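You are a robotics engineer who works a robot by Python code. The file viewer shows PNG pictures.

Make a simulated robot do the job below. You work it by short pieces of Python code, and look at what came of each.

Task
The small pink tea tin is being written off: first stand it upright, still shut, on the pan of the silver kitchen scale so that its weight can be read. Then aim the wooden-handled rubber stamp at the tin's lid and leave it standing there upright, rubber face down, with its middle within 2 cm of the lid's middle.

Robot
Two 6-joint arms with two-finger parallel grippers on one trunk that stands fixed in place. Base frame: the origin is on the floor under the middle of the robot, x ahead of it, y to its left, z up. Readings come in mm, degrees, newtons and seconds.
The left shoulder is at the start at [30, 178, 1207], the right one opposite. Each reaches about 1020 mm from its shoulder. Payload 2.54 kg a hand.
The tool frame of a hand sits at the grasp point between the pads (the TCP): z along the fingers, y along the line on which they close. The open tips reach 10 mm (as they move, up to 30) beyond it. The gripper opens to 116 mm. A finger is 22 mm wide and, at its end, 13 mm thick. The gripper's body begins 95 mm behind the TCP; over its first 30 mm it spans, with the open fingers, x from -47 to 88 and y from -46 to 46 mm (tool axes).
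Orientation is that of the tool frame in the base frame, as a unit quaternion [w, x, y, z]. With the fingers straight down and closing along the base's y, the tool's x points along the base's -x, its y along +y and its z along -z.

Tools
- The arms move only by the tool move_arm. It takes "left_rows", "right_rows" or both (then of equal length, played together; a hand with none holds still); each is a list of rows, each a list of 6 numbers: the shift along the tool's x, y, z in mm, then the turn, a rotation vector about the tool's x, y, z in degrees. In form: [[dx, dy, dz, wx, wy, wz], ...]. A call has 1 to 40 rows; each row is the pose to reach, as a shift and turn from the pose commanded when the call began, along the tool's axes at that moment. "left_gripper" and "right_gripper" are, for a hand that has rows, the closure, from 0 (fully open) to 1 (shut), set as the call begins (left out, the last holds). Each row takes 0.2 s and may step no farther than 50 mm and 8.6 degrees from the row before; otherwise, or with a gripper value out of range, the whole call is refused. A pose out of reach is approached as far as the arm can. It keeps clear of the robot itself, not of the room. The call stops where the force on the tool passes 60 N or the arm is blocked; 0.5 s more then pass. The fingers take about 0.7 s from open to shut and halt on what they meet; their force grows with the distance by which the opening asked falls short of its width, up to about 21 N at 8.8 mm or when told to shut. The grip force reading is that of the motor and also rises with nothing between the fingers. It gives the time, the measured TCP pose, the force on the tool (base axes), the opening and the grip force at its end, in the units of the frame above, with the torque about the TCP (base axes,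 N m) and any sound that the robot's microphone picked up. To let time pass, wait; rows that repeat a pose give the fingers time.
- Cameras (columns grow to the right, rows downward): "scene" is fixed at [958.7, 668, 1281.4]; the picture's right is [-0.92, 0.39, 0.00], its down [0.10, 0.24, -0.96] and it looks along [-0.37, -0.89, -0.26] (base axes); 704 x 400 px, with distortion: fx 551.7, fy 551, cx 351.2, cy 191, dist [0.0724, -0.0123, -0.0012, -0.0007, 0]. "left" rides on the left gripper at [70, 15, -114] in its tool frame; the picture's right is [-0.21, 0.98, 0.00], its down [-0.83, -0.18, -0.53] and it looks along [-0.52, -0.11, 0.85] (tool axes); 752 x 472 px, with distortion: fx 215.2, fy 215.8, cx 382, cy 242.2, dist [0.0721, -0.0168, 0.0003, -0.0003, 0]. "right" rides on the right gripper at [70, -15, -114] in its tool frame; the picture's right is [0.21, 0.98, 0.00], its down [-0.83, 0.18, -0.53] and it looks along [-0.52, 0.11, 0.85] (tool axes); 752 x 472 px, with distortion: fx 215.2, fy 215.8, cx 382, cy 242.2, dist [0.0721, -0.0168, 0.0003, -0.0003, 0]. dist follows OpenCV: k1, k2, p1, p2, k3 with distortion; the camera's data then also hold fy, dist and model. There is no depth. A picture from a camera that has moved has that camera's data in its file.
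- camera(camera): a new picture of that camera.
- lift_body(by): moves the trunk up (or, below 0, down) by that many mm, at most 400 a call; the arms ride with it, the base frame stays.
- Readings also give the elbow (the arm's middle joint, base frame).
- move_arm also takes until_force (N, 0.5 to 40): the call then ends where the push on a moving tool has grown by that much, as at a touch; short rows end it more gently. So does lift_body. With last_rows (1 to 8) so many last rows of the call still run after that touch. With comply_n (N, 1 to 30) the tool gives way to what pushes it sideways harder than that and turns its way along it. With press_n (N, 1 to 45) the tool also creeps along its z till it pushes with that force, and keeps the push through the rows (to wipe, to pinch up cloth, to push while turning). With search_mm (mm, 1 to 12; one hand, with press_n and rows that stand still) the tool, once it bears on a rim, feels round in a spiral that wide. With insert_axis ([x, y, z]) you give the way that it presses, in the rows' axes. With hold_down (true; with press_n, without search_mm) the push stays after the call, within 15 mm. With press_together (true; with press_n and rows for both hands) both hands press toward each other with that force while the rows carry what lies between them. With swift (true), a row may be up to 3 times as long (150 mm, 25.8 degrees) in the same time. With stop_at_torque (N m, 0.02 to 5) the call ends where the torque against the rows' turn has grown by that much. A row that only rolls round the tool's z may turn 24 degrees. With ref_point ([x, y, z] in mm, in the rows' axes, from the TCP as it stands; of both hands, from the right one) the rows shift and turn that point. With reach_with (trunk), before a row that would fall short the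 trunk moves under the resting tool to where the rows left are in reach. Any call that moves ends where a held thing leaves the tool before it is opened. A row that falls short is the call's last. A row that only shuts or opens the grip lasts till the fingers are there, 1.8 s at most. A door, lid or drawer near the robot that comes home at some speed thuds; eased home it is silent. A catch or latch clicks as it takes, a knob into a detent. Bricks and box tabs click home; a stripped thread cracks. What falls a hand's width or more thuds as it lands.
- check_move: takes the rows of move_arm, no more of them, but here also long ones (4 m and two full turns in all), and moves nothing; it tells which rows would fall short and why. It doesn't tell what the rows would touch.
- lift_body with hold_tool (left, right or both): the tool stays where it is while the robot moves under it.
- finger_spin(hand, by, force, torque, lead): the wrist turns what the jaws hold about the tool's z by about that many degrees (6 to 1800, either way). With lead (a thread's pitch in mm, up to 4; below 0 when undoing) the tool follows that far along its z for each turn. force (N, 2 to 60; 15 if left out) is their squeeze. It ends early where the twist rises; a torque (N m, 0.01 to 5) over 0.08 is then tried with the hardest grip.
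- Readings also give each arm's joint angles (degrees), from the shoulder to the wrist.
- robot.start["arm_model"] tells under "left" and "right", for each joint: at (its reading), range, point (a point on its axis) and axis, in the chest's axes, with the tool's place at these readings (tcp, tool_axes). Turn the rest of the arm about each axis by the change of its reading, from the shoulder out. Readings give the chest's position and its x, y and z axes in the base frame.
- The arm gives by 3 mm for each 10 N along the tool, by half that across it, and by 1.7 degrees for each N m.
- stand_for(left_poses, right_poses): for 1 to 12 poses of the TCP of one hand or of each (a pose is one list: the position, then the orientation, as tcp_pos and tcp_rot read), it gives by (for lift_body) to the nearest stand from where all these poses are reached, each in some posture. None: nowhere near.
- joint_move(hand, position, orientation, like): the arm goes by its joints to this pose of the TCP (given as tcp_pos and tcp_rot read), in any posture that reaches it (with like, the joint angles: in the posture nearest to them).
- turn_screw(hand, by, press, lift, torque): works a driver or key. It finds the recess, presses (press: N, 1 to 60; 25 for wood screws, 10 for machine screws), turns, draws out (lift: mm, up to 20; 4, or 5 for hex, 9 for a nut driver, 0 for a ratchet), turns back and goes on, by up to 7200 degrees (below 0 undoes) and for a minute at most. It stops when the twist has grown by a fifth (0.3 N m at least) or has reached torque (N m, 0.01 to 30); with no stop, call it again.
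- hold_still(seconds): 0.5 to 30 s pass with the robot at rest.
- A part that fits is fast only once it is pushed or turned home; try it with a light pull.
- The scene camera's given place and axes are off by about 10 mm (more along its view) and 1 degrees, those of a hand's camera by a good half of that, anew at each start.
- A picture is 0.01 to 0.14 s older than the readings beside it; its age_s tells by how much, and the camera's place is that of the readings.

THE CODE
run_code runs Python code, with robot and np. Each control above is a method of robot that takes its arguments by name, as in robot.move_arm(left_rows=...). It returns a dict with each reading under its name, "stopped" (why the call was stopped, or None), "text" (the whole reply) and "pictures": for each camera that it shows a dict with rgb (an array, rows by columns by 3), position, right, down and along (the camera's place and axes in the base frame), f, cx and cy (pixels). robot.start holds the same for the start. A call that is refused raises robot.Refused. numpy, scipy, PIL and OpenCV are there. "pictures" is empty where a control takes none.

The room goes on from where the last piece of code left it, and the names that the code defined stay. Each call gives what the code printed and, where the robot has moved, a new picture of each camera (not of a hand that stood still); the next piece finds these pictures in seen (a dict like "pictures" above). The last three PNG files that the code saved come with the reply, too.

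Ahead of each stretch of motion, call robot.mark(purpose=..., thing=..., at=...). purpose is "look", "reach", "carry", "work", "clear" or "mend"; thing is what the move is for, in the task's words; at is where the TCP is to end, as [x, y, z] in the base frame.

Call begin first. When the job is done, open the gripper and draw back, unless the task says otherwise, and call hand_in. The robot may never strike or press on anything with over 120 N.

Request:
begin()

```text
The code runs in /workdir/runs/start0.
time_s: 0.0
left_tcp_pos: [468.8, 167.1, 1193.6]
left_tcp_rot: [-0.001, 0.0, 1.0, 0.0]
left_wrist_force: [0.4, -0.4, 0.4]
left_wrist_torque: [0.01, -0.01, 0.03]
left_width: 115.9
left_gripper_force: 0.0
left_joint angles: [-1.4, 5.1, 0.0, 111.4, 0.0, 89.9, 1.4]
left_elbow: [59.9, 178.2, 1562.4]
right_tcp_pos: [471.3, -309.5, 1164.2]
right_tcp_rot: [-0.001, 0.001, 1.0, -0.001]
right_wrist_force: [0.2, 0.1, 0.5]
right_wrist_torque: [-0.02, 0.01, -0.02]
right_width: 116.1
right_gripper_force: 0.0
right_joint angles: [16.6, 10.4, 0.0, 116.0, 0.0, 89.9, -16.6]
right_elbow: [90.1, -194.1, 1556.0]
trunk travel left (down, up): [-255.0, 285.0]
chest position: [2.2, -0.7, 1205.9]
chest axes: [[1.0, -0.0002, -0.0023], [0.0002, 1.0, 0.0003], [0.0023, -0.0003, 1.0]]
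at 0 s; pictures: scene, right, left
```

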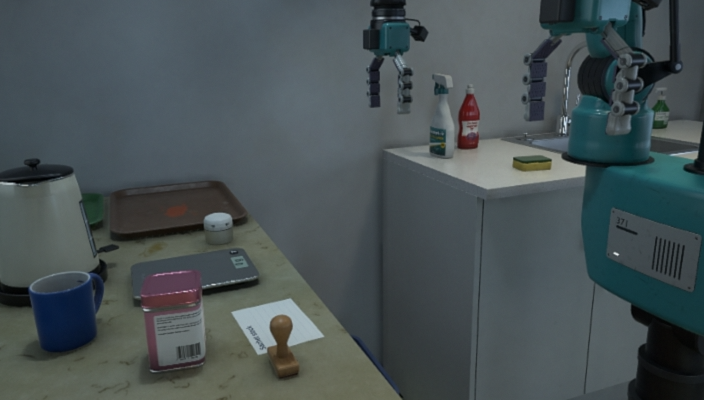

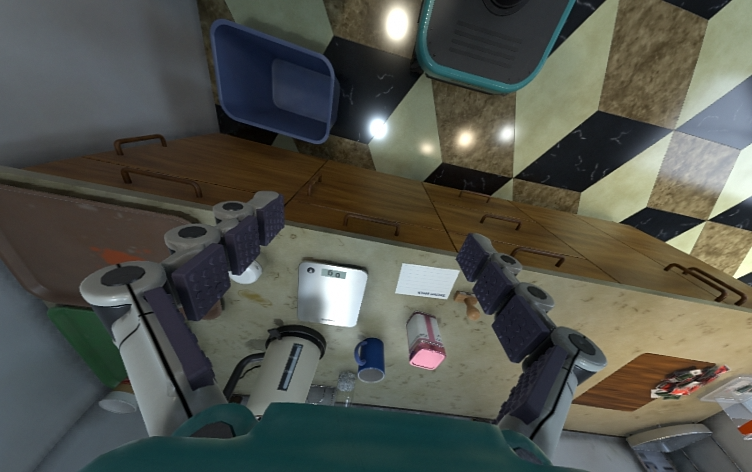

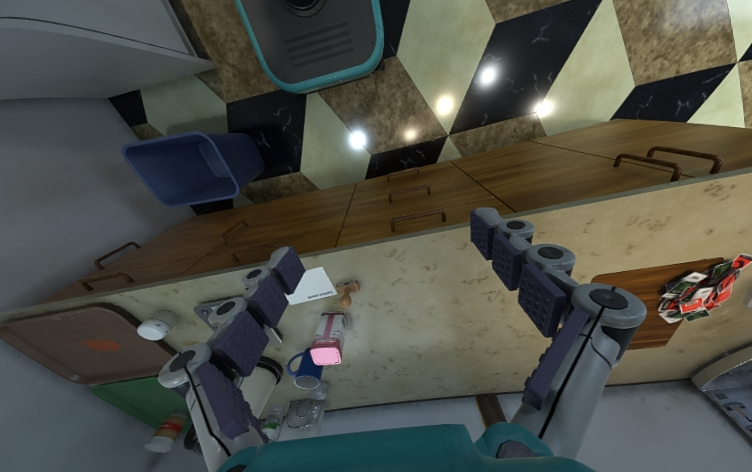

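```python
import cv2, json
from PIL import Image
S=robot.start
print(S.keys())
for k,p in S['pictures'].items():
    print(k,{a:(b if a!='rgb' else b.shape) for a,b in p.items()})
print(S['arm_model'])
def crop(p,box,s,name):
    im=Image.fromarray(p['rgb']).crop(box); im=im.resize((int(im.width*s),int(im.height*s)),Image.BICUBIC); im.save(name)
P0=S['pictures']
crop(P0['scene'],(100,200,360,400),5,'a.png')
crop(P0['right'],(280,230,500,400),6,'b.png')
crop(P0['left'],(180,240,400,410),6,'c.png')
```

```text
dict_keys(['stopped', 'text', 'time_s', 'left_tcp_pos', 'left_tcp_rot', 'left_wrist_force', 'left_wrist_torque', 'left_width', 'left_gripper_force', 'left_joint angles', 'left_elbow', 'right_tcp_pos', 'right_tcp_rot', 'right_wrist_force', 'right_wrist_torque', 'right_width', 'right_gripper_force', 'right_joint angles', 'right_elbow', 'trunk travel left (down, up)', 'chest position', 'chest axes', 'pictures', 'arm_model'])
scene {'position': array([ 958.7,  668. , 1281.4]), 'right': array([-0.9222,  0.3867,  0.    ]), 'down': array([ 0.1019,  0.243 , -0.9647]), 'along': array([-0.3731, -0.8896, -0.2635]), 'f': 551.7, 'cx': 351.2, 'cy': 191.0, 'fy': 551.0, 'dist': array([ 0.0724, -0.0123, -0.0012, -0.0007,  0.    ]), 'model': 'radial', 'age_s': 0.04, 'rgb': (400, 704, 3)}
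right {'position': array([ 399.3, -326.4, 1279.1]), 'right': array([-0.213 ,  0.9771,  0.    ]), 'down': array([0.8272, 0.1804, 0.5321]), 'along': array([ 0.5199,  0.1134, -0.8467]), 'f': 215.2, 'cx': 382.0, 'cy': 242.2, 'fy': 215.8, 'dist': array([ 0.0721, -0.0168,  0.0003, -0.0003,  0.    ]), 'model': 'radial', 'age_s': 0.044, 'rgb': (472, 752, 3)}
left {'position': array([ 397.9,  182.2, 1307.9]), 'right': array([0.215 , 0.9766, 0.001 ]), 'down': array([ 0.8251, -0.1822,  0.5348]), 'along': array([ 0.5224, -0.1141, -0.845 ]), 'f': 215.2, 'cx': 382.0, 'cy': 242.2, 'fy': 215.8, 'dist': array([ 0.0721, -0.0168,  0.0003, -0.0003,  0.    ]), 'model': 'radial', 'age_s': 0.035, 'rgb': (472, 752, 3)}
{'left': {'at': [-1.43, 5.14, 0.0, 111.39, -0.01, 89.92, 1.42], 'range': [[-129.0, 129.0], [-52.0, 84.0], [0.0, 0.0], [28.0, 167.0], [-164.0, 164.0], [-115.0, 115.0], [-172.0, 172.0]], 'point': [[27.6, 178.5, -162.4], [27.2, 178.6, 1.3], [36.5, 178.4, 107.0], [58.0, 177.9, 353.6], [362.1, 170.3, 235.2], [462.1, 167.8, 235.4], [462.3, 167.8, 170.4]], 'axis': [[-0.0023, 0.0003, 1.0], [0.0, 0.0, 0.0], [0.0, 0.0, 0.0], [0.0, 0.0, 0.0], [-0.9997, 0.0249, -0.0023], [0.0249, 0.9997, -0.0002], [-0.0037, 0.0003, 1.0]], 'slides': [False, False, False, False, False, False, False], 'tcp': [463.0, 167.7, -9.6], 'tool_axes': [[-1.0, 0.0002, -0.0037], [0.0002, 1.0, -0.0003], [0.0037, -0.0003, -1.0]]}, 'right': {'at': [16.62, 10.38, 0.0, 116.04, 0.02, 89.92, -16.61], 'range': [[-129.0, 129.0], [-52.0, 84.0], [0.0, 0.0], [28.0, 167.0], [-164.0, 164.0], [-115.0, 115.0], [-172.0, 172.0]], 'point': [[27.6, -177.8, -162.3], [27.2, -177.7, 1.4], [45.3, -183.1, 105.8], [87.4, -195.8, 349.4], [368.8, -279.7, 206.8], [464.6, -308.3, 207.0], [464.9, -308.4, 142.0]], 'axis': [[0.0023, -0.0003, -1.0], [0.0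, 0.0, 0.0], [0.0, 0.0, 0.0], [0.0, 0.0, 0.0], [0.9582, -0.286, 0.0023], [0.286, 0.9582, 0.0007], [0.0037, -0.0004, -1.0]], 'slides': [False, False, False, False, False, False, False], 'tcp': [465.5, -308.4, -38.0], 'tool_axes': [[-1.0, 0.0002, -0.0037], [0.0002, 1.0, -0.0004], [0.0037, -0.0004, -1.0]]}}
at 0 s; pictures: a.png, b.png, c.png
```

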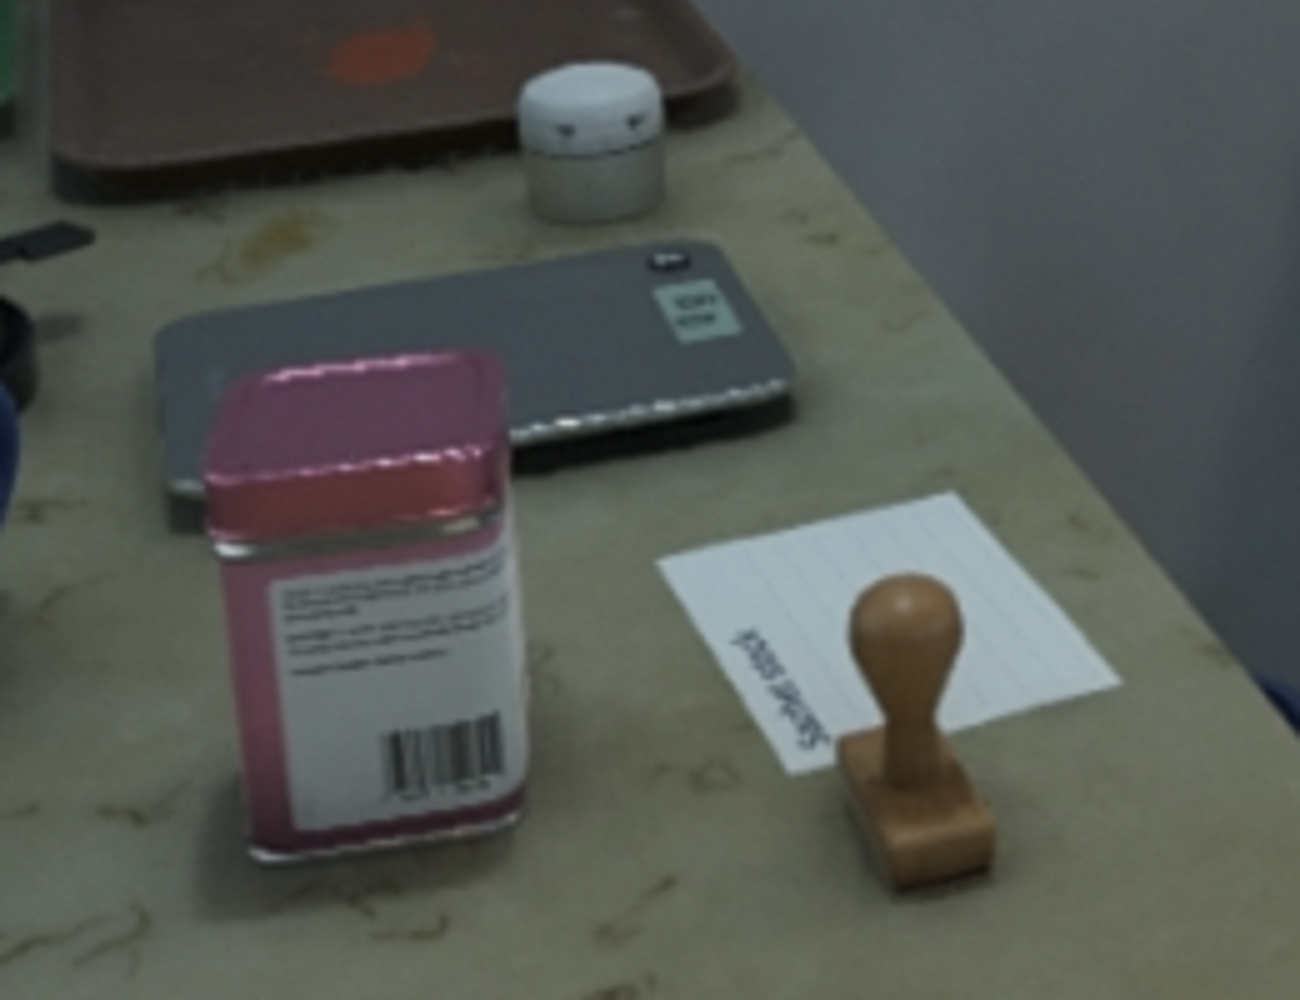

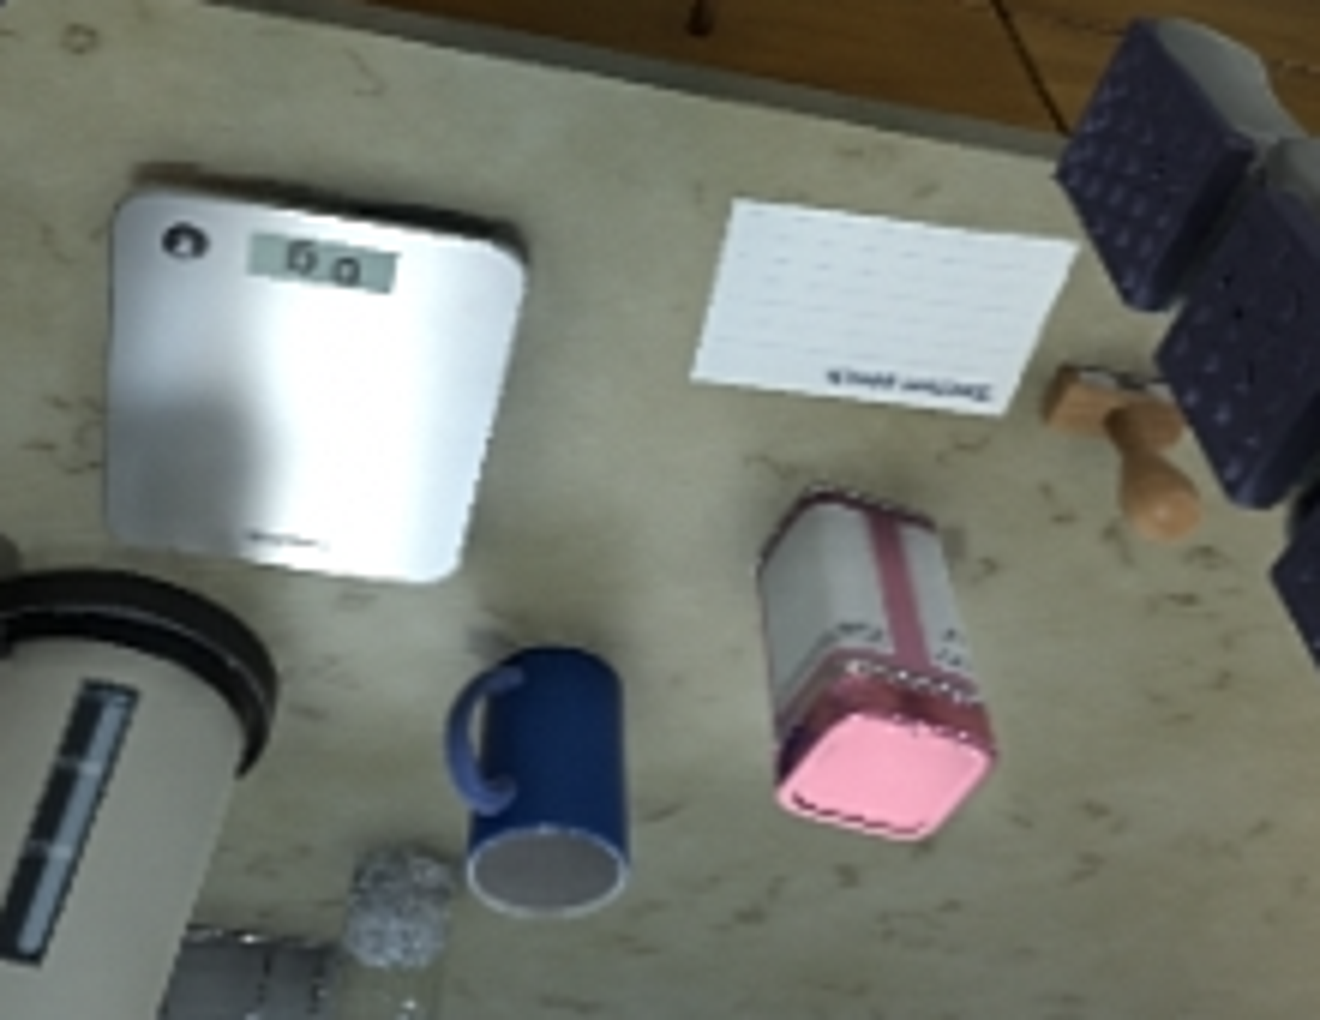

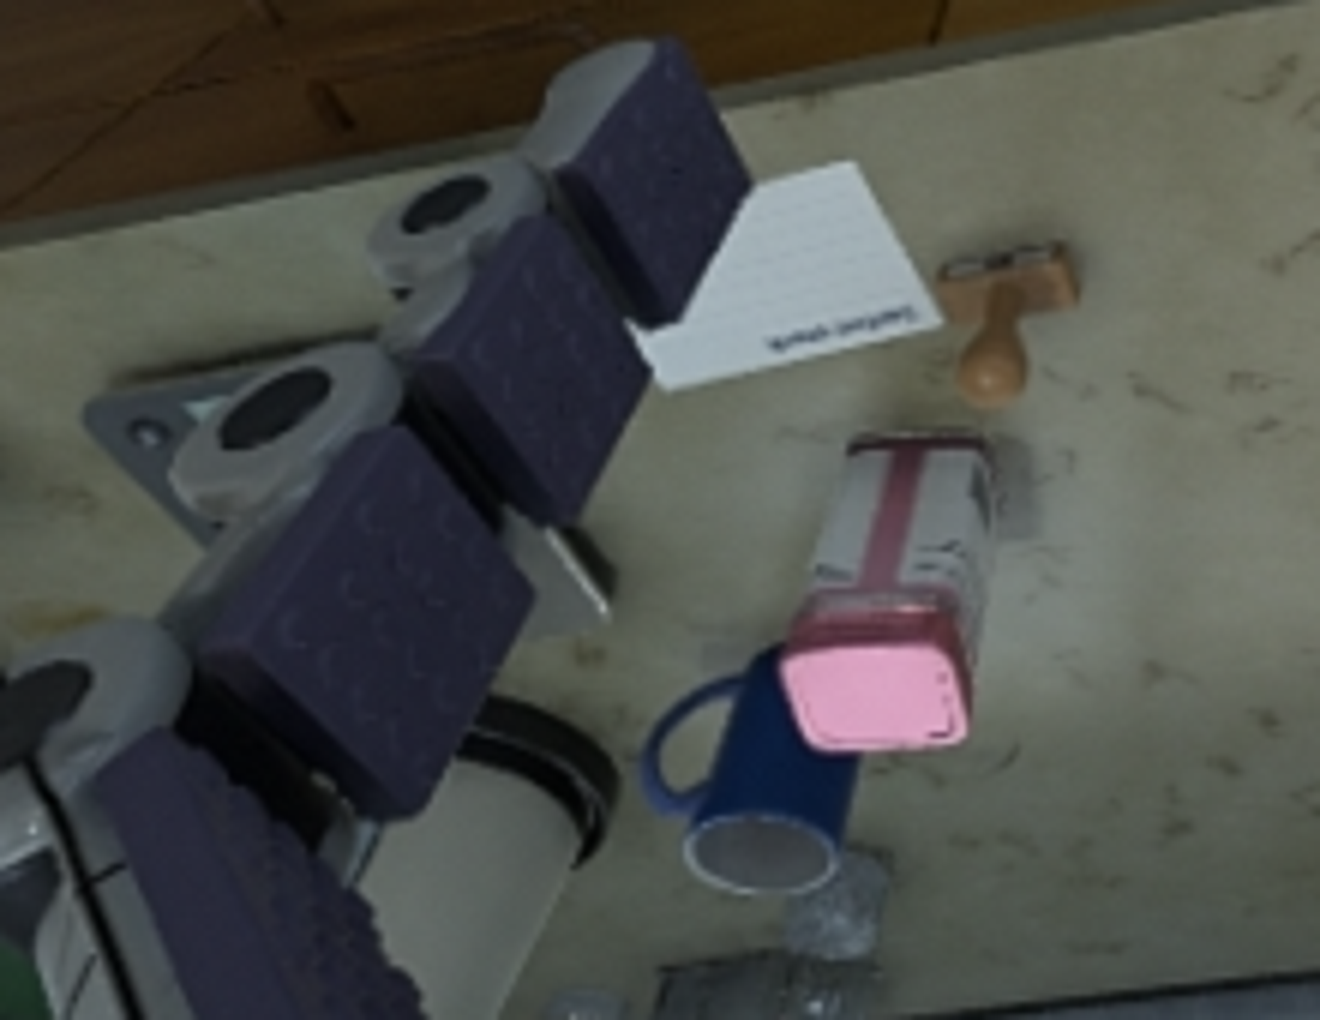

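```python
from scipy.spatial.transform import Rotation as Rot
from scipy.optimize import least_squares
np.set_printoptions(precision=1,suppress=True)
def K(p): return np.array([[p['f'],0,p['cx']],[0,p['fy'],p['cy']],[0,0,1.]])
def Rm(p):
    R=np.array([p['right'],p['down'],p['along']]).T
    u,s,vt=np.linalg.svd(R); return u@vt
def ray(p,uv):
    x=cv2.undistortPointsIter(np.array([[uv]],float),K(p),np.array(p['dist']),None,None,(3,100,1e-9))[0,0] if hasattr(cv2,'undistortPointsIter') else cv2.undistortPoints(np.array([[uv]],float),K(p),np.array(p['dist']))[0,0]
    d=Rm(p)@np.array([x[0],x[1],1]); return np.array(p['position'],float),d/np.linalg.norm(d)
def proj(p,X):
    X=np.atleast_2d(X).astype(float); c=(X-p['position'])@Rm(p)
    return cv2.projectPoints(c,np.zeros(3),np.zeros(3),K(p),np.array(p['dist']))[0][:,0]
def tri(obs):
    A=np.zeros((3,3));b=np.zeros(3)
    for p,uv in obs:
        o,d=ray(p,uv);M=np.eye(3)-np.outer(d,d);A+=M;b+=M@o
    X=np.linalg.solve(A,b)
    return X,[ (proj(p,X)[0]-uv).round(1) for p,uv in obs]
def onz(p,uv,z):
    o,d=ray(p,uv); return o+d*(z-o[2])/d[2]
def cp(box,s): return lambda u,v: np.array([box[0]+(u+.5)/s-.5,box[1]+(v+.5)/s-.5])
s_=cp((100,200),5);r_=cp((280,230),6);l_=cp((180,240),6)
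obs={'A':dict(scene=s_(657,562),right=r_(692,378),left=l_(665,391)),
'B':dict(scene=s_(953,491),right=r_(735,199)),
'C':dict(scene=s_(1121,683),right=r_(1078,243),left=l_(853,160)),
'D':dict(scene=s_(790,774),right=r_(1003,416),left=l_(943,325)),
'knob':dict(scene=s_(906,628),right=r_(1161,502),left=l_(992,372)),
'lid':dict(scene=s_(357,413),right=r_(886,773),left=l_(873,697)),
'btn':dict(scene=s_(668,259),right=r_(185,242),left=l_(148,433)),
'disp':dict(scene=s_(698,311),right=r_(322,263)),
'mug':dict(scene=np.array([60.5,283]),right=r_(547,870),left=l_(761,853)),
}
for k,o in obs.items():
    print(k,*tri([(P0[c],uv) for c,uv in o.items()]))
    if 'left' in o: print('    hands only',*tri([(P0[c],uv) for c,uv in o.items() if c!='scene']))
```

```text
A [ 824.8 -193.2  845.5] [array([-4.9, -3.3]), array([1.2, 1.8]), array([-0.2, -4.6])]
    hands only [ 831.5 -196.3  844.9] [array([-0.4,  3.2]), array([-0.1, -3. ])]
B [ 714.  -203.3  840.9] [array([-1.7, -0.9]), array([ 0.8, -1.1])]
C [710.  -52.  846.3] [array([-4.7, -2.1]), array([1.2, 1.8]), array([-0.3, -4.1])]
    hands only [714.7 -54.3 845.5] [array([-0.4,  2.9]), array([-0.4, -2.7])]
D [814.6 -45.  846.4] [array([-5.4, -3.2]), array([1.3, 1.6]), array([-0.2, -4.1])]
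    hands only [820.3 -47.3 846. ] [array([-0.2,  2.8]), array([-0.3, -2.6])]
knob [789.1  -2.5 908.2] [array([-4.9, -2.9]), array([1.4, 1.9]), array([-0.1, -4.3])]
    hands only [793.9  -4.4 908.2] [array([-0.1,  3. ]), array([-0.3, -2.9])]
lid [919.1 -90.3 960.7] [array([-4.7, -4.2]), array([1.3, 1.8]), array([ 0., -5.])]
    hands only [925.2 -92.1 961.6] [array([-0.1,  3.4]), array([ 0.1, -3.2])]
btn [ 775.5 -421.6  864. ] [array([-3.9, -2.9]), array([1.5, 2. ]), array([-0.5, -4.8])]
    hands only [ 783.6 -427.3  861.9] [array([-0.8,  3.6]), array([-0. , -3.2])]
disp [ 770.1 -368.6  856.9] [array([-1.9, -1.5]), array([ 1.1, -1.6])]
mug [1065.2 -210.5  939.2] [array([-6., -6.]), array([1.5, 1.2]), array([-0.1, -5.4])]
    hands only [1077.2 -213.8  939.5] [array([-0.4,  3.4]), array([ 0.3, -3.2])]
at 0 s; pictures: none, as the robot has not moved
```

```python
def avg(cam,n=6):
    ps=[robot.camera(camera=cam)['pictures'][cam] for i in range(n)]
    p=dict(ps[0]); p['rgb']=np.mean([q['rgb'].astype(float) for q in ps],0).round().astype(np.uint8); return p
A0={c:avg(c,4) for c in ['scene','right','left']}
def crop(p,box,s,name,g=1.0,pts=None,lines=None):
    a=(255*(p['rgb']/255.)**g).astype(np.uint8)
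    im=Image.fromarray(a).crop(box); im=np.array(im.resize((int(im.width*s),int(im.height*s)),Image.BICUBIC))
    f=lambda X:((proj(p,X)-np.array(box[:2])+.5)*s-.5)
    if pts is not None:
        for q in f(np.array(pts)): cv2.circle(im,(int(round(q[0])),int(round(q[1]))),3,(255,0,0),-1)
    if lines is not None:
        for L in lines: cv2.polylines(im,[(f(np.array(L))*16).round().astype(np.int32)],False,(0,255,0),1,cv2.LINE_AA,4)
    Image.fromarray(im).save(name)
crop(A0['scene'],(340,0,460,130),8,'a.png',.7,pts=[S['right_tcp_pos'],P0['right']['position']])
crop(A0['scene'],(500,0,704,160),6,'b.png',.7,pts=[S['left_tcp_pos']])
crop(A0['scene'],(0,140,260,400),4,'c.png',.7)
```

```text
at 0 s; pictures: a.png, b.png, c.png
```

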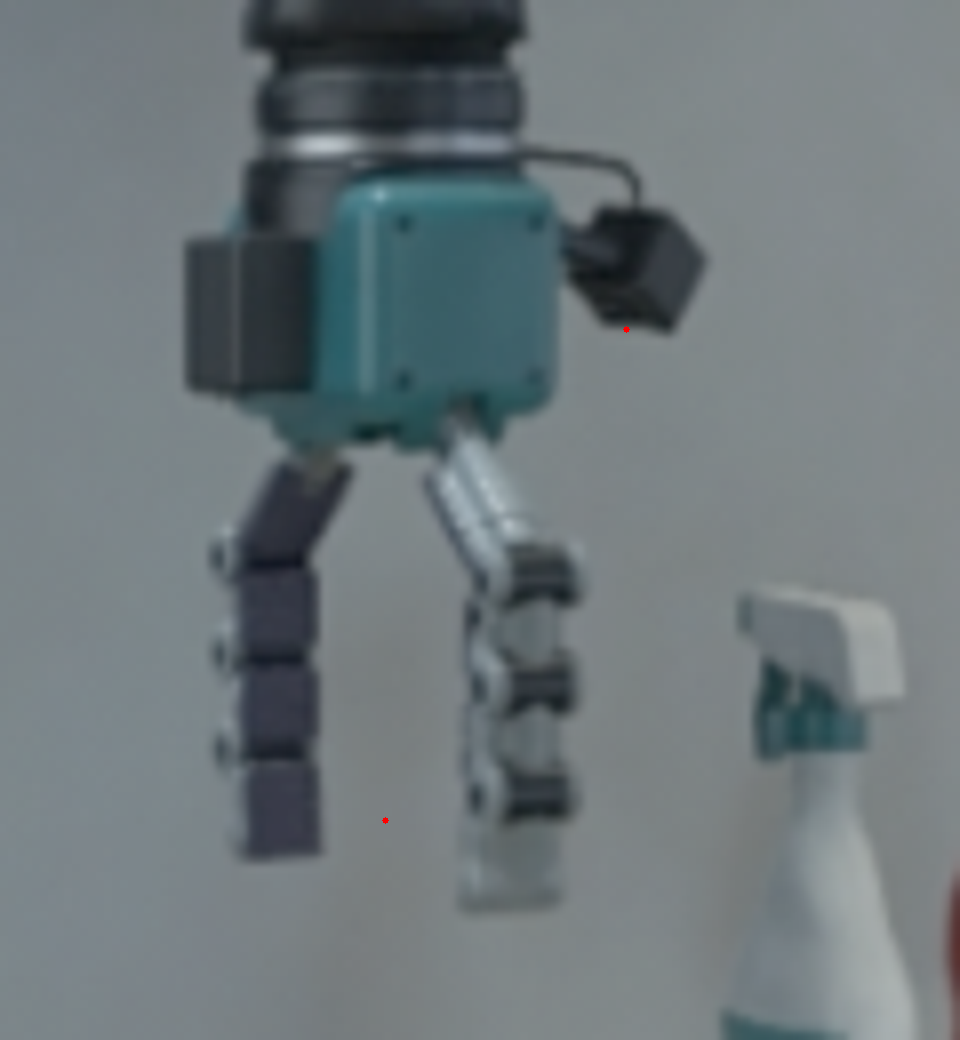

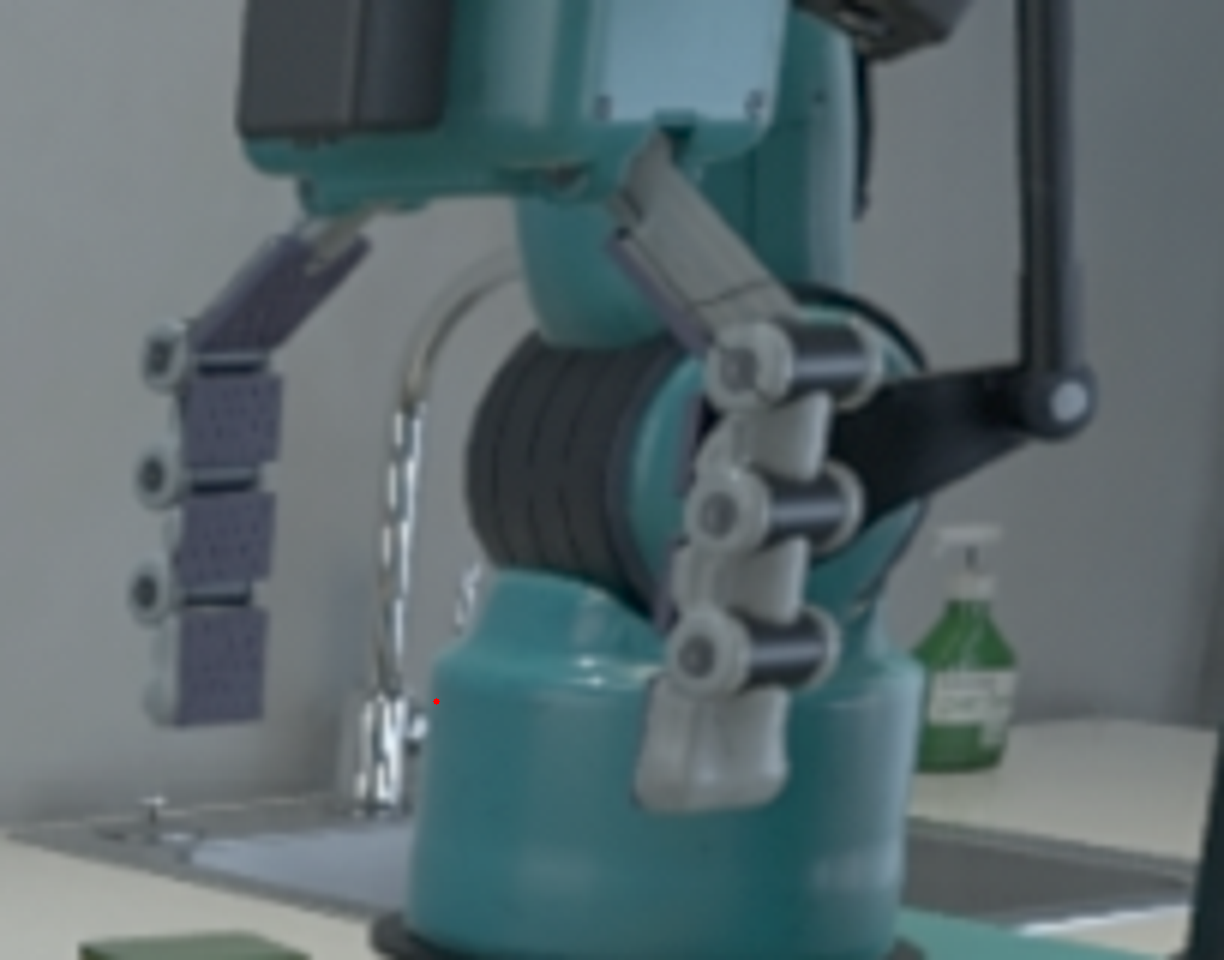

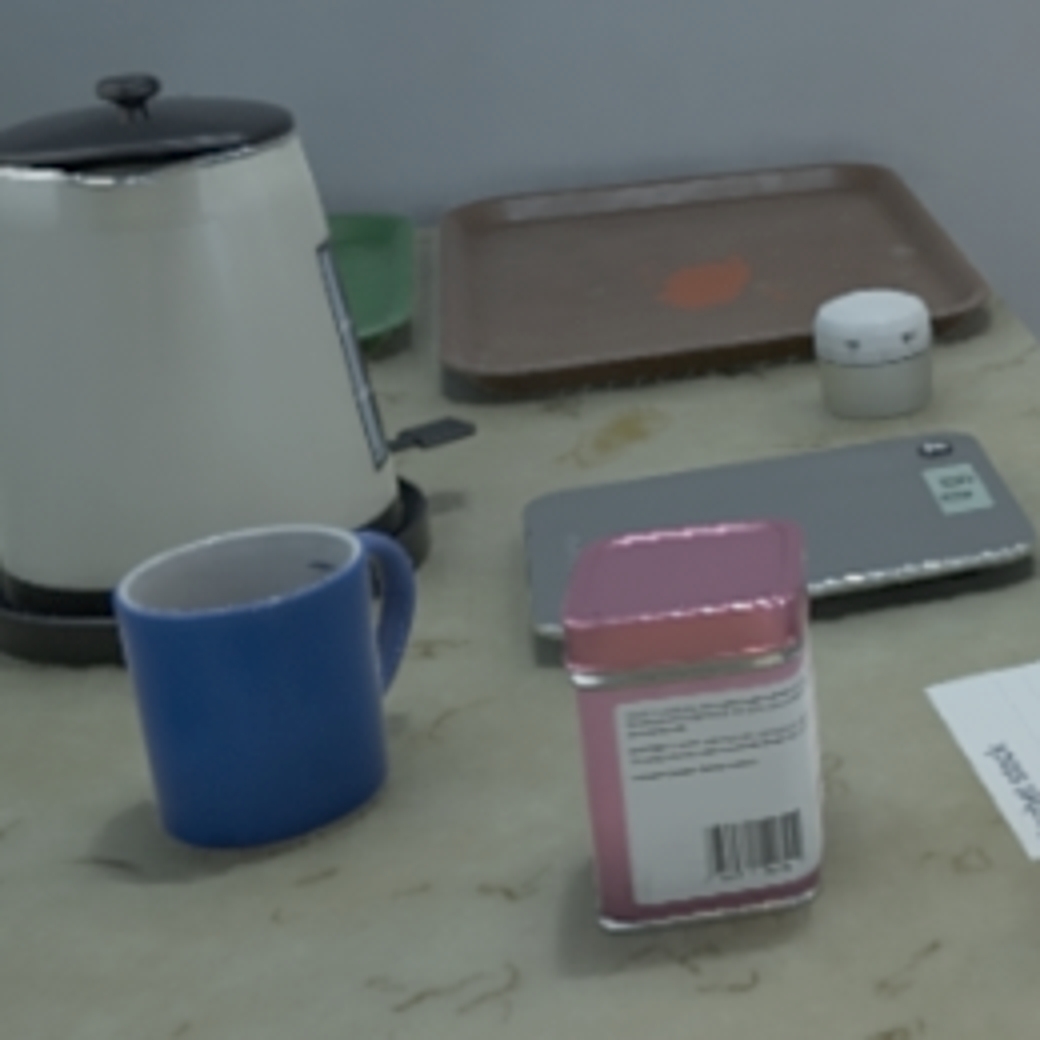

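```python
def pose(r,h):
    q=r[h+'_tcp_rot']; return np.array(r[h+'_tcp_pos'],float),Rot.from_quat([q[1],q[2],q[3],q[0]]).as_matrix()
def tips(r,h):
    t,R=pose(r,h); return [t+R@np.array([a,b,10]) for a in(-11,11) for b in (-58,58)]
crop(A0['right'],(200,80,600,320),3.5,'a.png',.7,pts=tips(S,'right'))
crop(A0['left'],(180,80,580,320),3.5,'b.png',.7,pts=tips(S,'left'))
crop(A0['scene'],(340,40,680,160),4,'c.png',.7,pts=tips(S,'left')+tips(S,'right'))
```

```text
at 0 s; pictures: a.png, b.png, c.png
```

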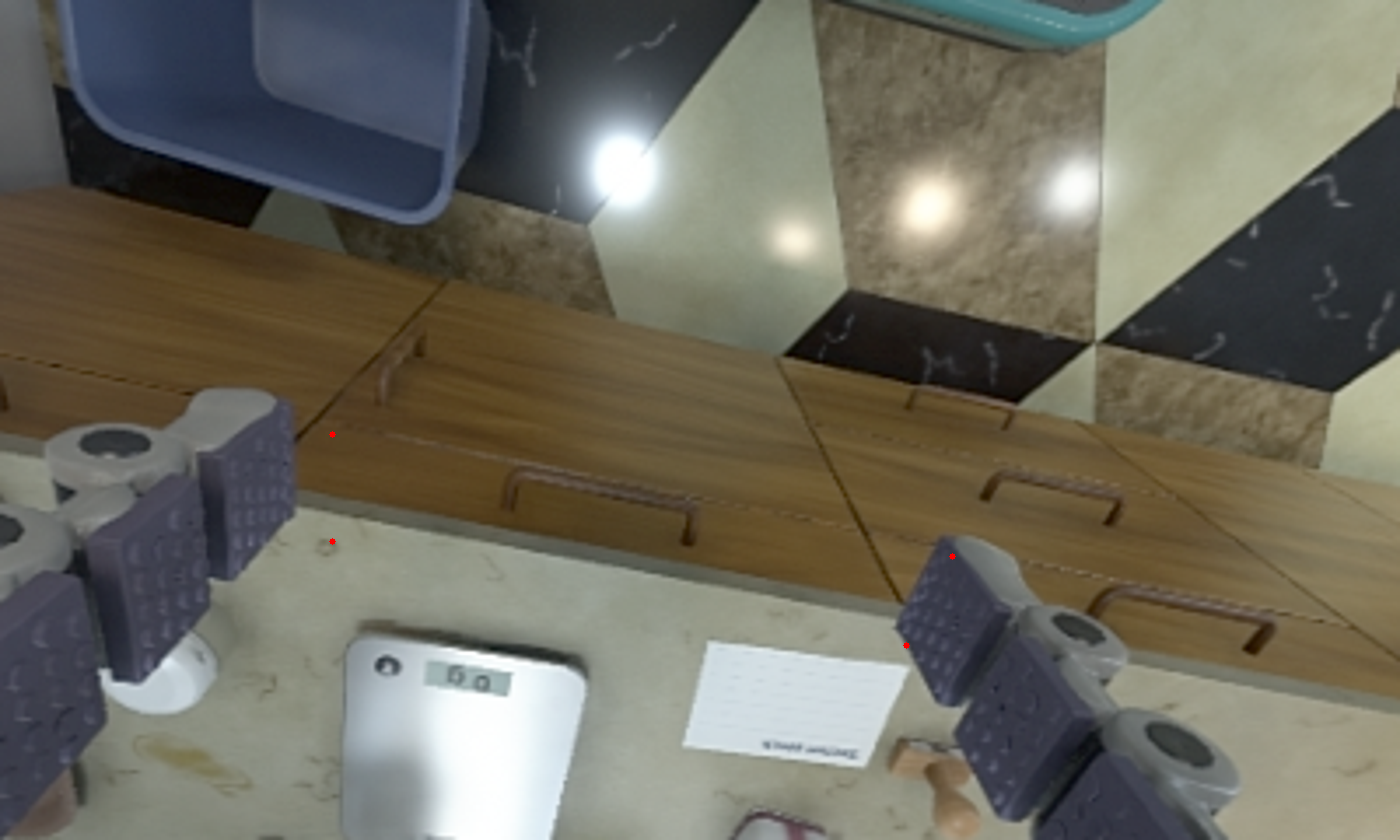

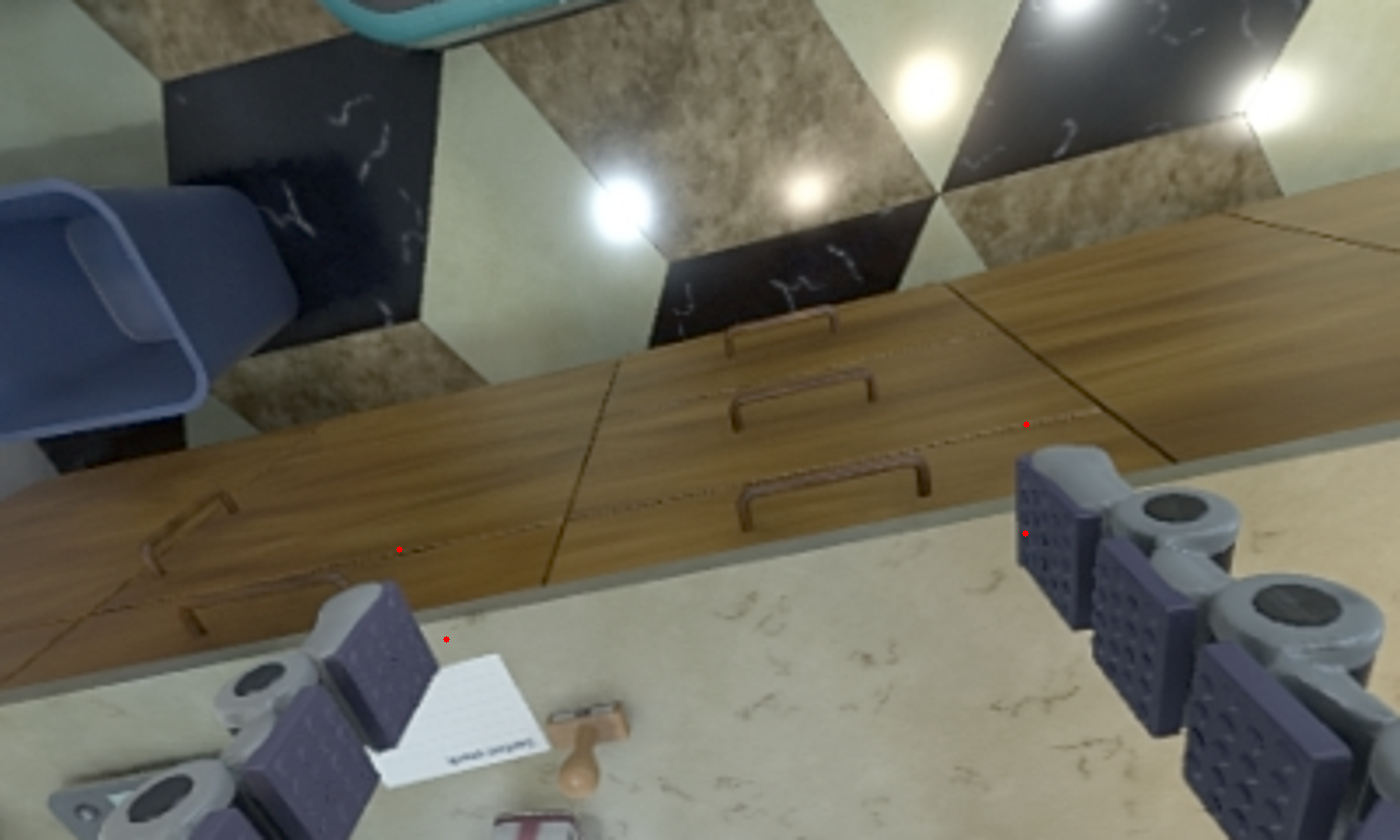

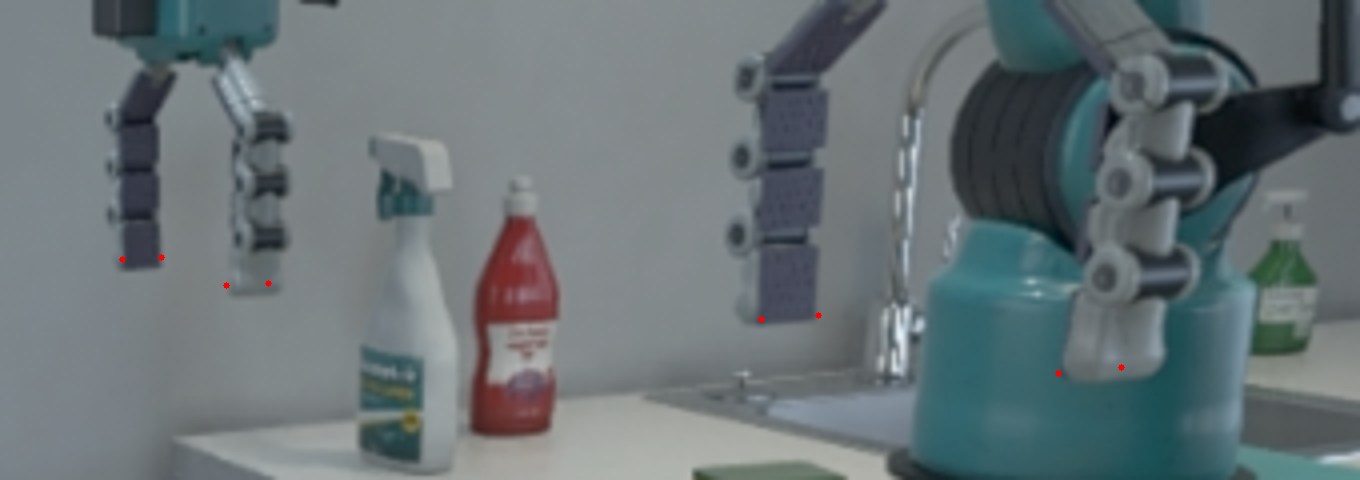

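```python
r2=cp((200,80),3.5);l2=cp((180,80),3.5);s2=cp((340,0),8);s3=cp((500,0),6);s4=cp((0,140),4)
views={'s0':('scene',A0['scene']),'r0':('right',A0['right']),'l0':('left',A0['left'])}
vm={'scene':'s0','right':'r0','left':'l0'}
PT={k:{vm[c]:uv for c,uv in o.items()} for k,o in obs.items()}
PT['mug']['s0']=s4(240,569)
PT['f1']={'r0':r2(848,289),'l0':l2(668,261)}
PT['f2']={'r0':r2(1096,343),'l0':l2(940,193)}
PT['f3']={'r0':r2(588,224),'l0':l2(420,320)}
PT['f4']={'r0':r2(1333,393),'l0':l2(1241,114)}
PT['h1']={'r0':r2(987,499),'l0':l2(737,430)}
PT['h2']={'r0':r2(1110,524),'l0':l2(872,401)}
PT['h3']={'r0':r2(1252,652),'l0':l2(925,494)}
PT['spot']={'s0':s4(706,284),'l0':np.array([103,346.])}
ZC={'f1':0,'f2':0,'f3':0,'f4':0}
TAB=['A','B','C','D']
# known tool points: (view, hand pose, (sx,sy), uv)
pr=pose(S,'right');pl=pose(S,'left')
TP=[('r0',pr,(1,-1),r2(291,402)),('r0',pr,(-1,-1),r2(296,510)),('r0',pr,(1,1),r_(1138,20)),('r0',pr,(-1,1),r_(1056,176)),
('l0',pl,(1,-1),l2(396,583)),('l0',pl,(-1,-1),l2(440,667)),('l0',pl,(1,1),l2(1017,460)),('l0',pl,(-1,1),l2(1018,562)),
('s0',pr,(0,-1),s2(283,857)),('s0',pr,(0,1),s2(503,908)),('s0',pl,(0,-1),s3(218,723)),('s0',pl,(-1,1),s3(637,800))]
def corr(p,c):
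    q=dict(p);R=Rm(p);R2=R@Rot.from_rotvec(np.radians(c[3:])).as_matrix()
    q['position']=np.array(p['position'])+R@c[:3];q['right'],q['down'],q['along']=R2.T;return q
def BA(verbose=True):
    global CC,XP,ZT
    names=list(PT)
    X0=np.array([tri([(views[v][1],uv) for v,uv in PT[k].items()])[0] for k in names])
    def un(x): return {'scene':x[0:6],'right':x[6:12],'left':x[12:18]},x[18:21],x[21],x[22:].reshape(-1,3)
    def res(x):
        C,g,zt,X=un(x);V={v:corr(p,C[c]) for v,(c,p) in views.items()}
        r=[C['scene']/[8,8,12,.7,.7,.7],C['right']/[4,4,4,.5,.5,.5],C['left']/[4,4,4,.5,.5,.5],(g-[11,59,10])/[.7,2,2]]
        for k,Xk in zip(names,X):
            for v,uv in PT[k].items(): r.append((proj(V[v],Xk)[0]-uv)/.5)
            if k in ZC: r.append([(Xk[2]-ZC[k])/2])
            if k in TAB: r.append([(Xk[2]-zt)/.3])
        for v,(t,R),s,uv in TP: r.append((proj(V[v],t+R@(g*[s[0],s[1],1]))[0]-uv)/.8)
        return np.concatenate(r)
    x0=np.r_[np.zeros(18),11,59,10,845,X0.ravel()]
    o=least_squares(res,x0,loss='soft_l1',f_scale=2);CC,g,ZT,X=un(o.x);XP=dict(zip(names,X))
    sd=np.sqrt(np.diag(np.linalg.inv(o.jac.T@o.jac)))
    if verbose:
        print({k:np.round(v,2).tolist() for k,v in CC.items()},g,ZT,sd[21],'rms',np.sqrt(np.mean(o.fun**2)),np.abs(o.fun).max())
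        for i,k in enumerate(names): print(k,X[i],sd[22+3*i:25+3*i],[ (proj(corr(views[v][1],CC[views[v][0]]),X[i])[0]-uv).round(1).tolist() for v,uv in PT[k].items()])
BA()
def V(v): return corr(views[v][1],CC[views[v][0]])
```

```text
{'scene': [2.68, -1.44, 0.48, 0.25, -0.3, 0.81], 'right': [2.81, 3.61, 2.58, -0.32, 0.45, -0.21], 'left': [1.01, -4.2, -4.21, 0.67, 0.02, 0.14]} [10.8 59.6 10.1] 850.057132201413 2.2888066411761683 rms 0.3662382821031606 1.3469602626511357
A [ 822.  -189.4  850. ] [2.1 1.6 2.3] [[-0.0, -0.1], [0.0, 0.2], [0.0, -0.2]]
B [ 717.2 -198.1  850.1] [1.9 1.5 2.3] [[-0.0, 0.0], [-0.0, -0.0]]
C [707.9 -49.7 850.1] [2.  1.3 2.3] [[0.1, 0.1], [0.0, 0.0], [-0.2, 0.2]]
D [812.  -42.2 850.1] [2.1 1.5 2.3] [[-0.1, -0.0], [-0.0, -0.2], [0.1, -0.0]]
knob [786.6  -0.2 911.4] [1.9 1.5 2.4] [[-0.0, -0.1], [-0.0, 0.0], [0.1, -0.1]]
lid [916.  -87.2 964.1] [2.  1.7 2.8] [[0.0, -0.1], [-0.2, 0.1], [0.2, -0.2]]
btn [ 773.1 -415.6  869. ] [1.9 1.7 2.6] [[0.1, 0.3], [0.0, 0.2], [-0.2, 0.1]]
disp [ 772.7 -360.7  867.3] [1.9 1.6 2.6] [[-0.2, -0.1], [0.1, -0.2]]
mug [1061.3 -206.   944.2] [2.2 2.1 3.4] [[0.0, 0.1], [-0.0, 0.1], [-0.0, 0.1]]
f1 [599.5  75.3  -0.1] [6.3 3.3 2. ] [[0.2, -0.3], [-0.0, 0.4]]
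f2 [598.2 506.9  -0.3] [6.5 3.8 2. ] [[0.3, -0.1], [-0.2, 0.2]]
f3 [ 599.2 -351.7   -0. ] [6.1 3.3 2. ] [[-0.0, 0.1], [-0.0, -0.1]]
f4 [597.5 930.4   0.2] [6.8 4.8 2. ] [[-0.2, 0.1], [0.1, -0.1]]
h1 [701.7 150.6 513.4] [4.1 2.5 4.9] [[-0.0, 0.1], [-0.0, -0.1]]
h2 [702.6 300.3 511.5] [4.2 2.9 4.9] [[-0.0, 0.1], [-0.0, -0.1]]
h3 [703.8 301.8 739.6] [3.1 2.2 3.2] [[0.0, -0.0], [0.0, 0.0]]
spot [ 846.5 -816.9  856.7] [2.6 6.6 3.7] [[-0.1, -0.2], [0.0, -0.2]]
at 0 s; pictures: none, as the robot has not moved
```

```python
def top(p,c,z,half,s,g=.7,grid=20):
    n=int(2*half*s); u=(np.arange(n)+.5)/s-half
    Y,X=np.meshgrid(c[1]-u,c[0]-u)   # up = +x, left = +y
    uv=proj(p,np.c_[X.ravel(),Y.ravel(),np.full(X.size,z)]).reshape(n,n,2).astype(np.float32)
    im=cv2.remap((255*(p['rgb']/255.)**g).astype(np.uint8),uv[...,0],uv[...,1],cv2.INTER_CUBIC)
    for a in np.arange(-half//grid*grid,half+1,grid):
        for b in np.arange(-half//grid*grid,half+1,grid):
            cv2.circle(im,(int((a+half)*s),int((b+half)*s)),3 if a==b==0 else 1,(0,255,0),-1)
    return im
Image.fromarray(np.hstack([top(V(v),(916,-87),964,60,4) for v in('s0','r0','l0')])).save('a.png')
Image.fromarray(np.hstack([top(V(v),(850,-360),867,160,2) for v in('s0','r0')])).save('b.png')
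Image.fromarray(np.hstack([top(V(v),(787,0),868,60,4) for v in('s0','r0','l0')])).save('c.png')
```

```text
at 0 s; pictures: a.png, b.png, c.png
```

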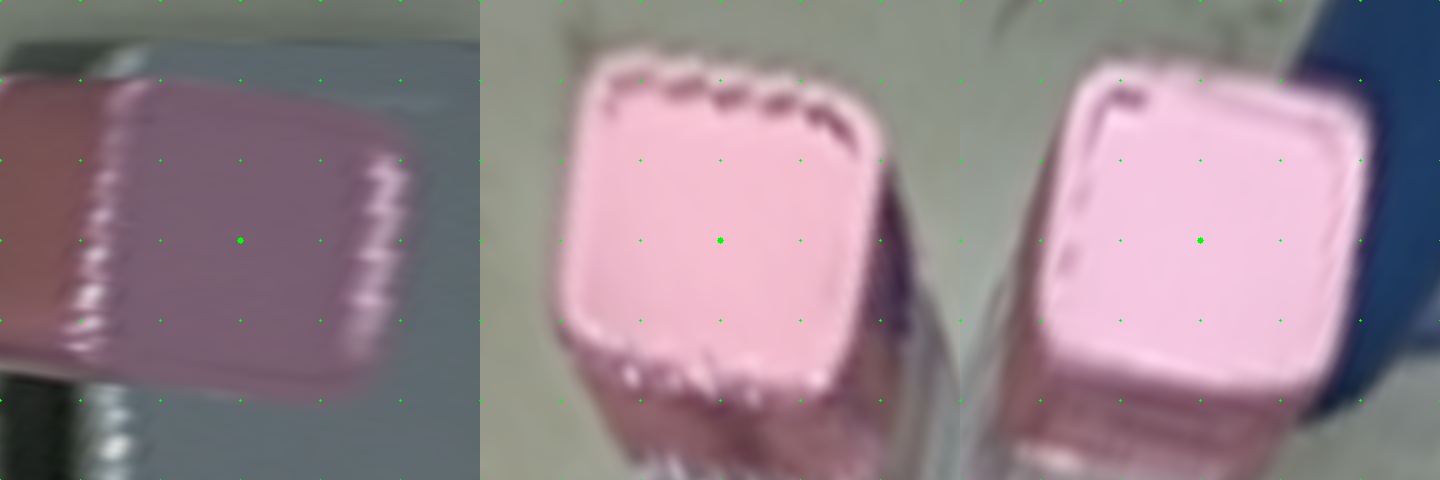

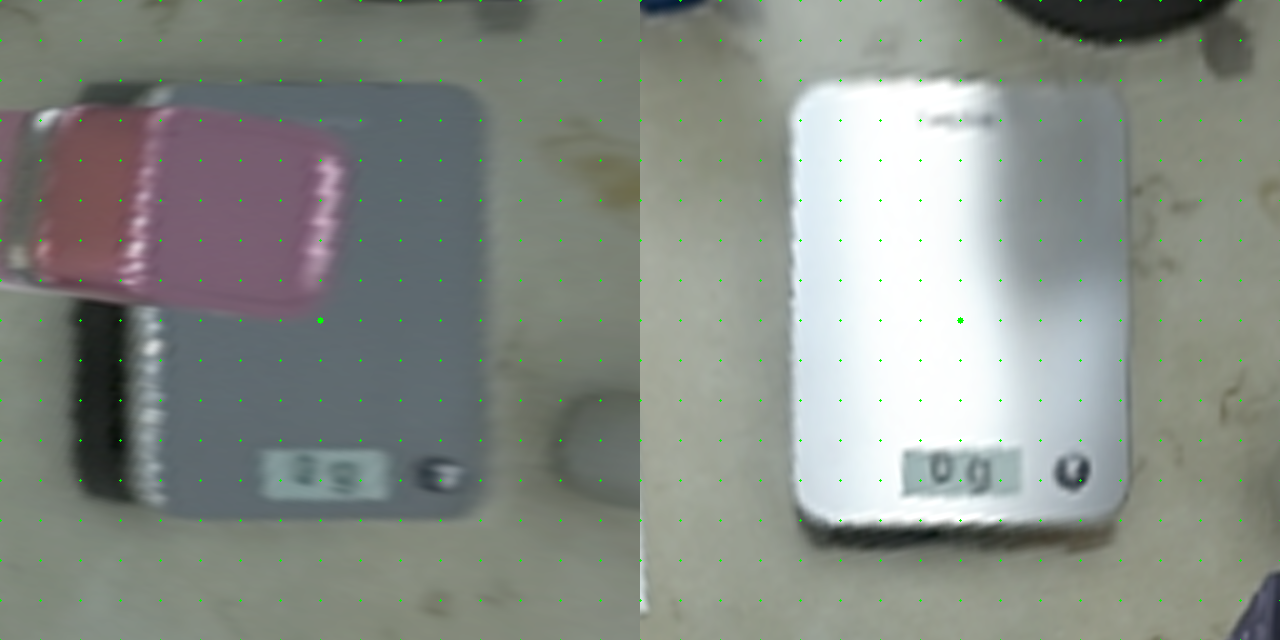

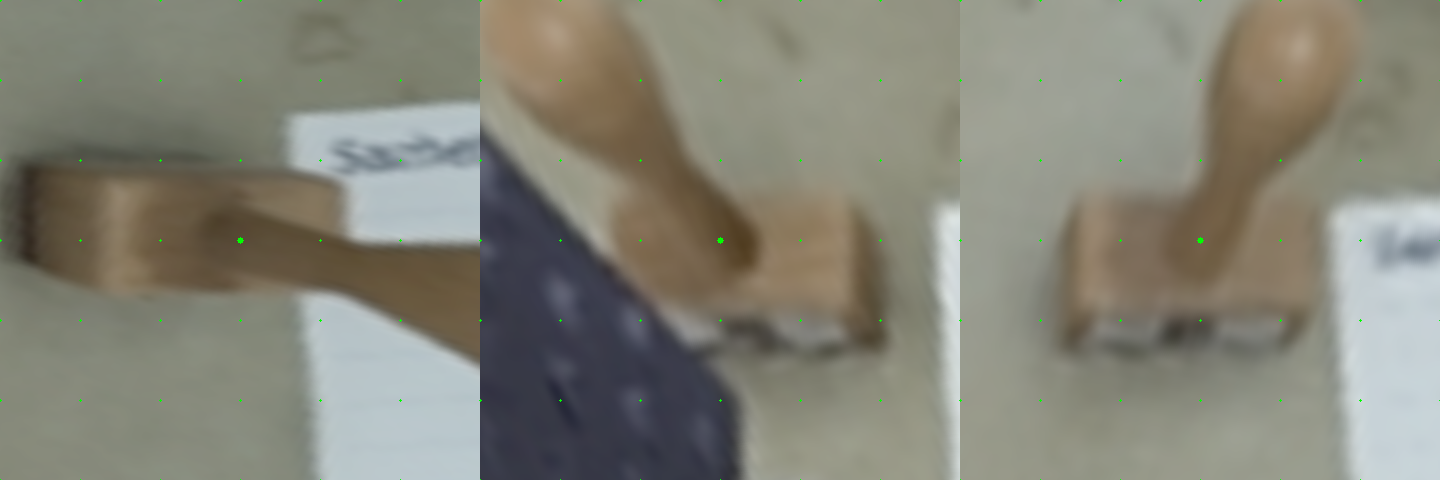

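```python
from scipy.spatial.transform import Slerp
from scipy.interpolate import BSpline
def ori(yaw,pitch):
    # pitch: angle of the fingers below the horizontal; camera on the near/low side
    p=np.radians(pitch); z=np.array([np.cos(p),0,-np.sin(p)]); y=np.array([0,1.,0]); x=np.cross(y,z)
    return Rot.from_euler('z',yaw,degrees=True).as_matrix()@np.array([x,y,z]).T
def quat(R):
    q=Rot.from_matrix(R).as_quat(); return [q[3],q[0],q[1],q[2]]
def plan(start,ctrl,R1,vmax=42,wmax=7,rspan=(0,1),nmin=3):
    t0,R0=start; C=np.array([t0]+[np.array(c,float) for c in ctrl]); k=min(2,len(C)-1)
    kn=np.r_[np.zeros(k),np.linspace(0,1,len(C)-k+1),np.ones(k)]
    Q=BSpline(kn,C,k)(np.linspace(0,1,600)); L=np.r_[0,np.cumsum(np.linalg.norm(np.diff(Q,axis=0),axis=1))]
    sl=Slerp([0,1],Rot.from_matrix([R0,R1]))
    for n in range(nmin,41):
        u=np.arange(n+1)/n; s=.5-.5*np.cos(np.pi*u); s=.85*s+.15*u
        T=np.array([np.interp(s*L[-1],L,Q[:,i]) for i in range(3)]).T
        Rs=sl(np.clip((s-rspan[0])/(rspan[1]-rspan[0]),0,1))
        if np.linalg.norm(np.diff(T,axis=0),axis=1).max()<=vmax and np.degrees((Rs[:-1].inv()*Rs[1:]).magnitude()).max()<=wmax: break
    rows=[np.r_[R0.T@(T[i]-t0),np.degrees(Rot.from_matrix(R0.T@Rs[i].as_matrix()).as_rotvec())].round(3).tolist() for i in range(1,n+1)]
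    return rows,T
Rt=ori(-8.5,40)
tin=np.array([919,-87,850.])
G=tin+[0,0,50]-8*Rt[:,2]
PRE=G-85*Rt[:,2]
print(G,PRE)
rows,T=plan(pr,[PRE-130*Rt[:,2],PRE],Rt,rspan=(0,.9))
print(len(rows),T)
print(robot.check_move(right_rows=rows)['text'])
def rel(start,t,R): return np.r_[start[1].T@(t-start[0]),np.degrees(Rot.from_matrix(start[1].T@R).as_rotvec())].tolist()
Rs0=ori(0,55);Rs1=ori(-8.5,55)
seq=[(PRE,Rt),(G,Rt),(G+[0,0,50],Rt),(G+[-51,-273,50],Rt),(G+[-51,-273,15],Rt),(G+[-51,-273,17]-100*Rt[:,2],Rt),(np.array([787,0,911])-80*Rs0[:,2],Rs0),(np.array([787,0,911])-17*Rs0[:,2],Rs0),(np.array([868,-360,1090])-17*Rs1[:,2],Rs1),(np.array([868,-360,1042])-17*Rs1[:,2],Rs1)]
print(robot.check_move(right_rows=[rel(pr,*a) for a in seq])['text'])
```

```text
[912.9 -86.1 905.1] [848.5 -76.5 959.8]
18 [[ 471.3 -309.5 1164.2]
 [ 476.5 -304.8 1161.9]
 [ 486.3 -296.2 1157.7]
 [ 500.4 -283.9 1151.5]
 [ 518.6 -268.2 1143.4]
 [ 540.5 -249.7 1133.5]
 [ 565.5 -229.1 1122.1]
 [ 593.  -207.  1109.1]
 [ 622.5 -184.3 1095. ]
 [ 653.2 -161.9 1079.7]
 [ 684.2 -140.6 1063.7]
 [ 714.9 -121.4 1047.3]
 [ 744.3 -104.9 1030.6]
 [ 771.6  -91.9 1014.3]
 [ 795.9  -82.9  998.7]
 [ 816.4  -77.7  984.7]
 [ 832.2  -75.8  973. ]
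 [ 842.9  -75.9  964.5]
 [ 848.5  -76.5  959.8]]
every row is in reach
every row is in reach
at 0 s; pictures: scene
```

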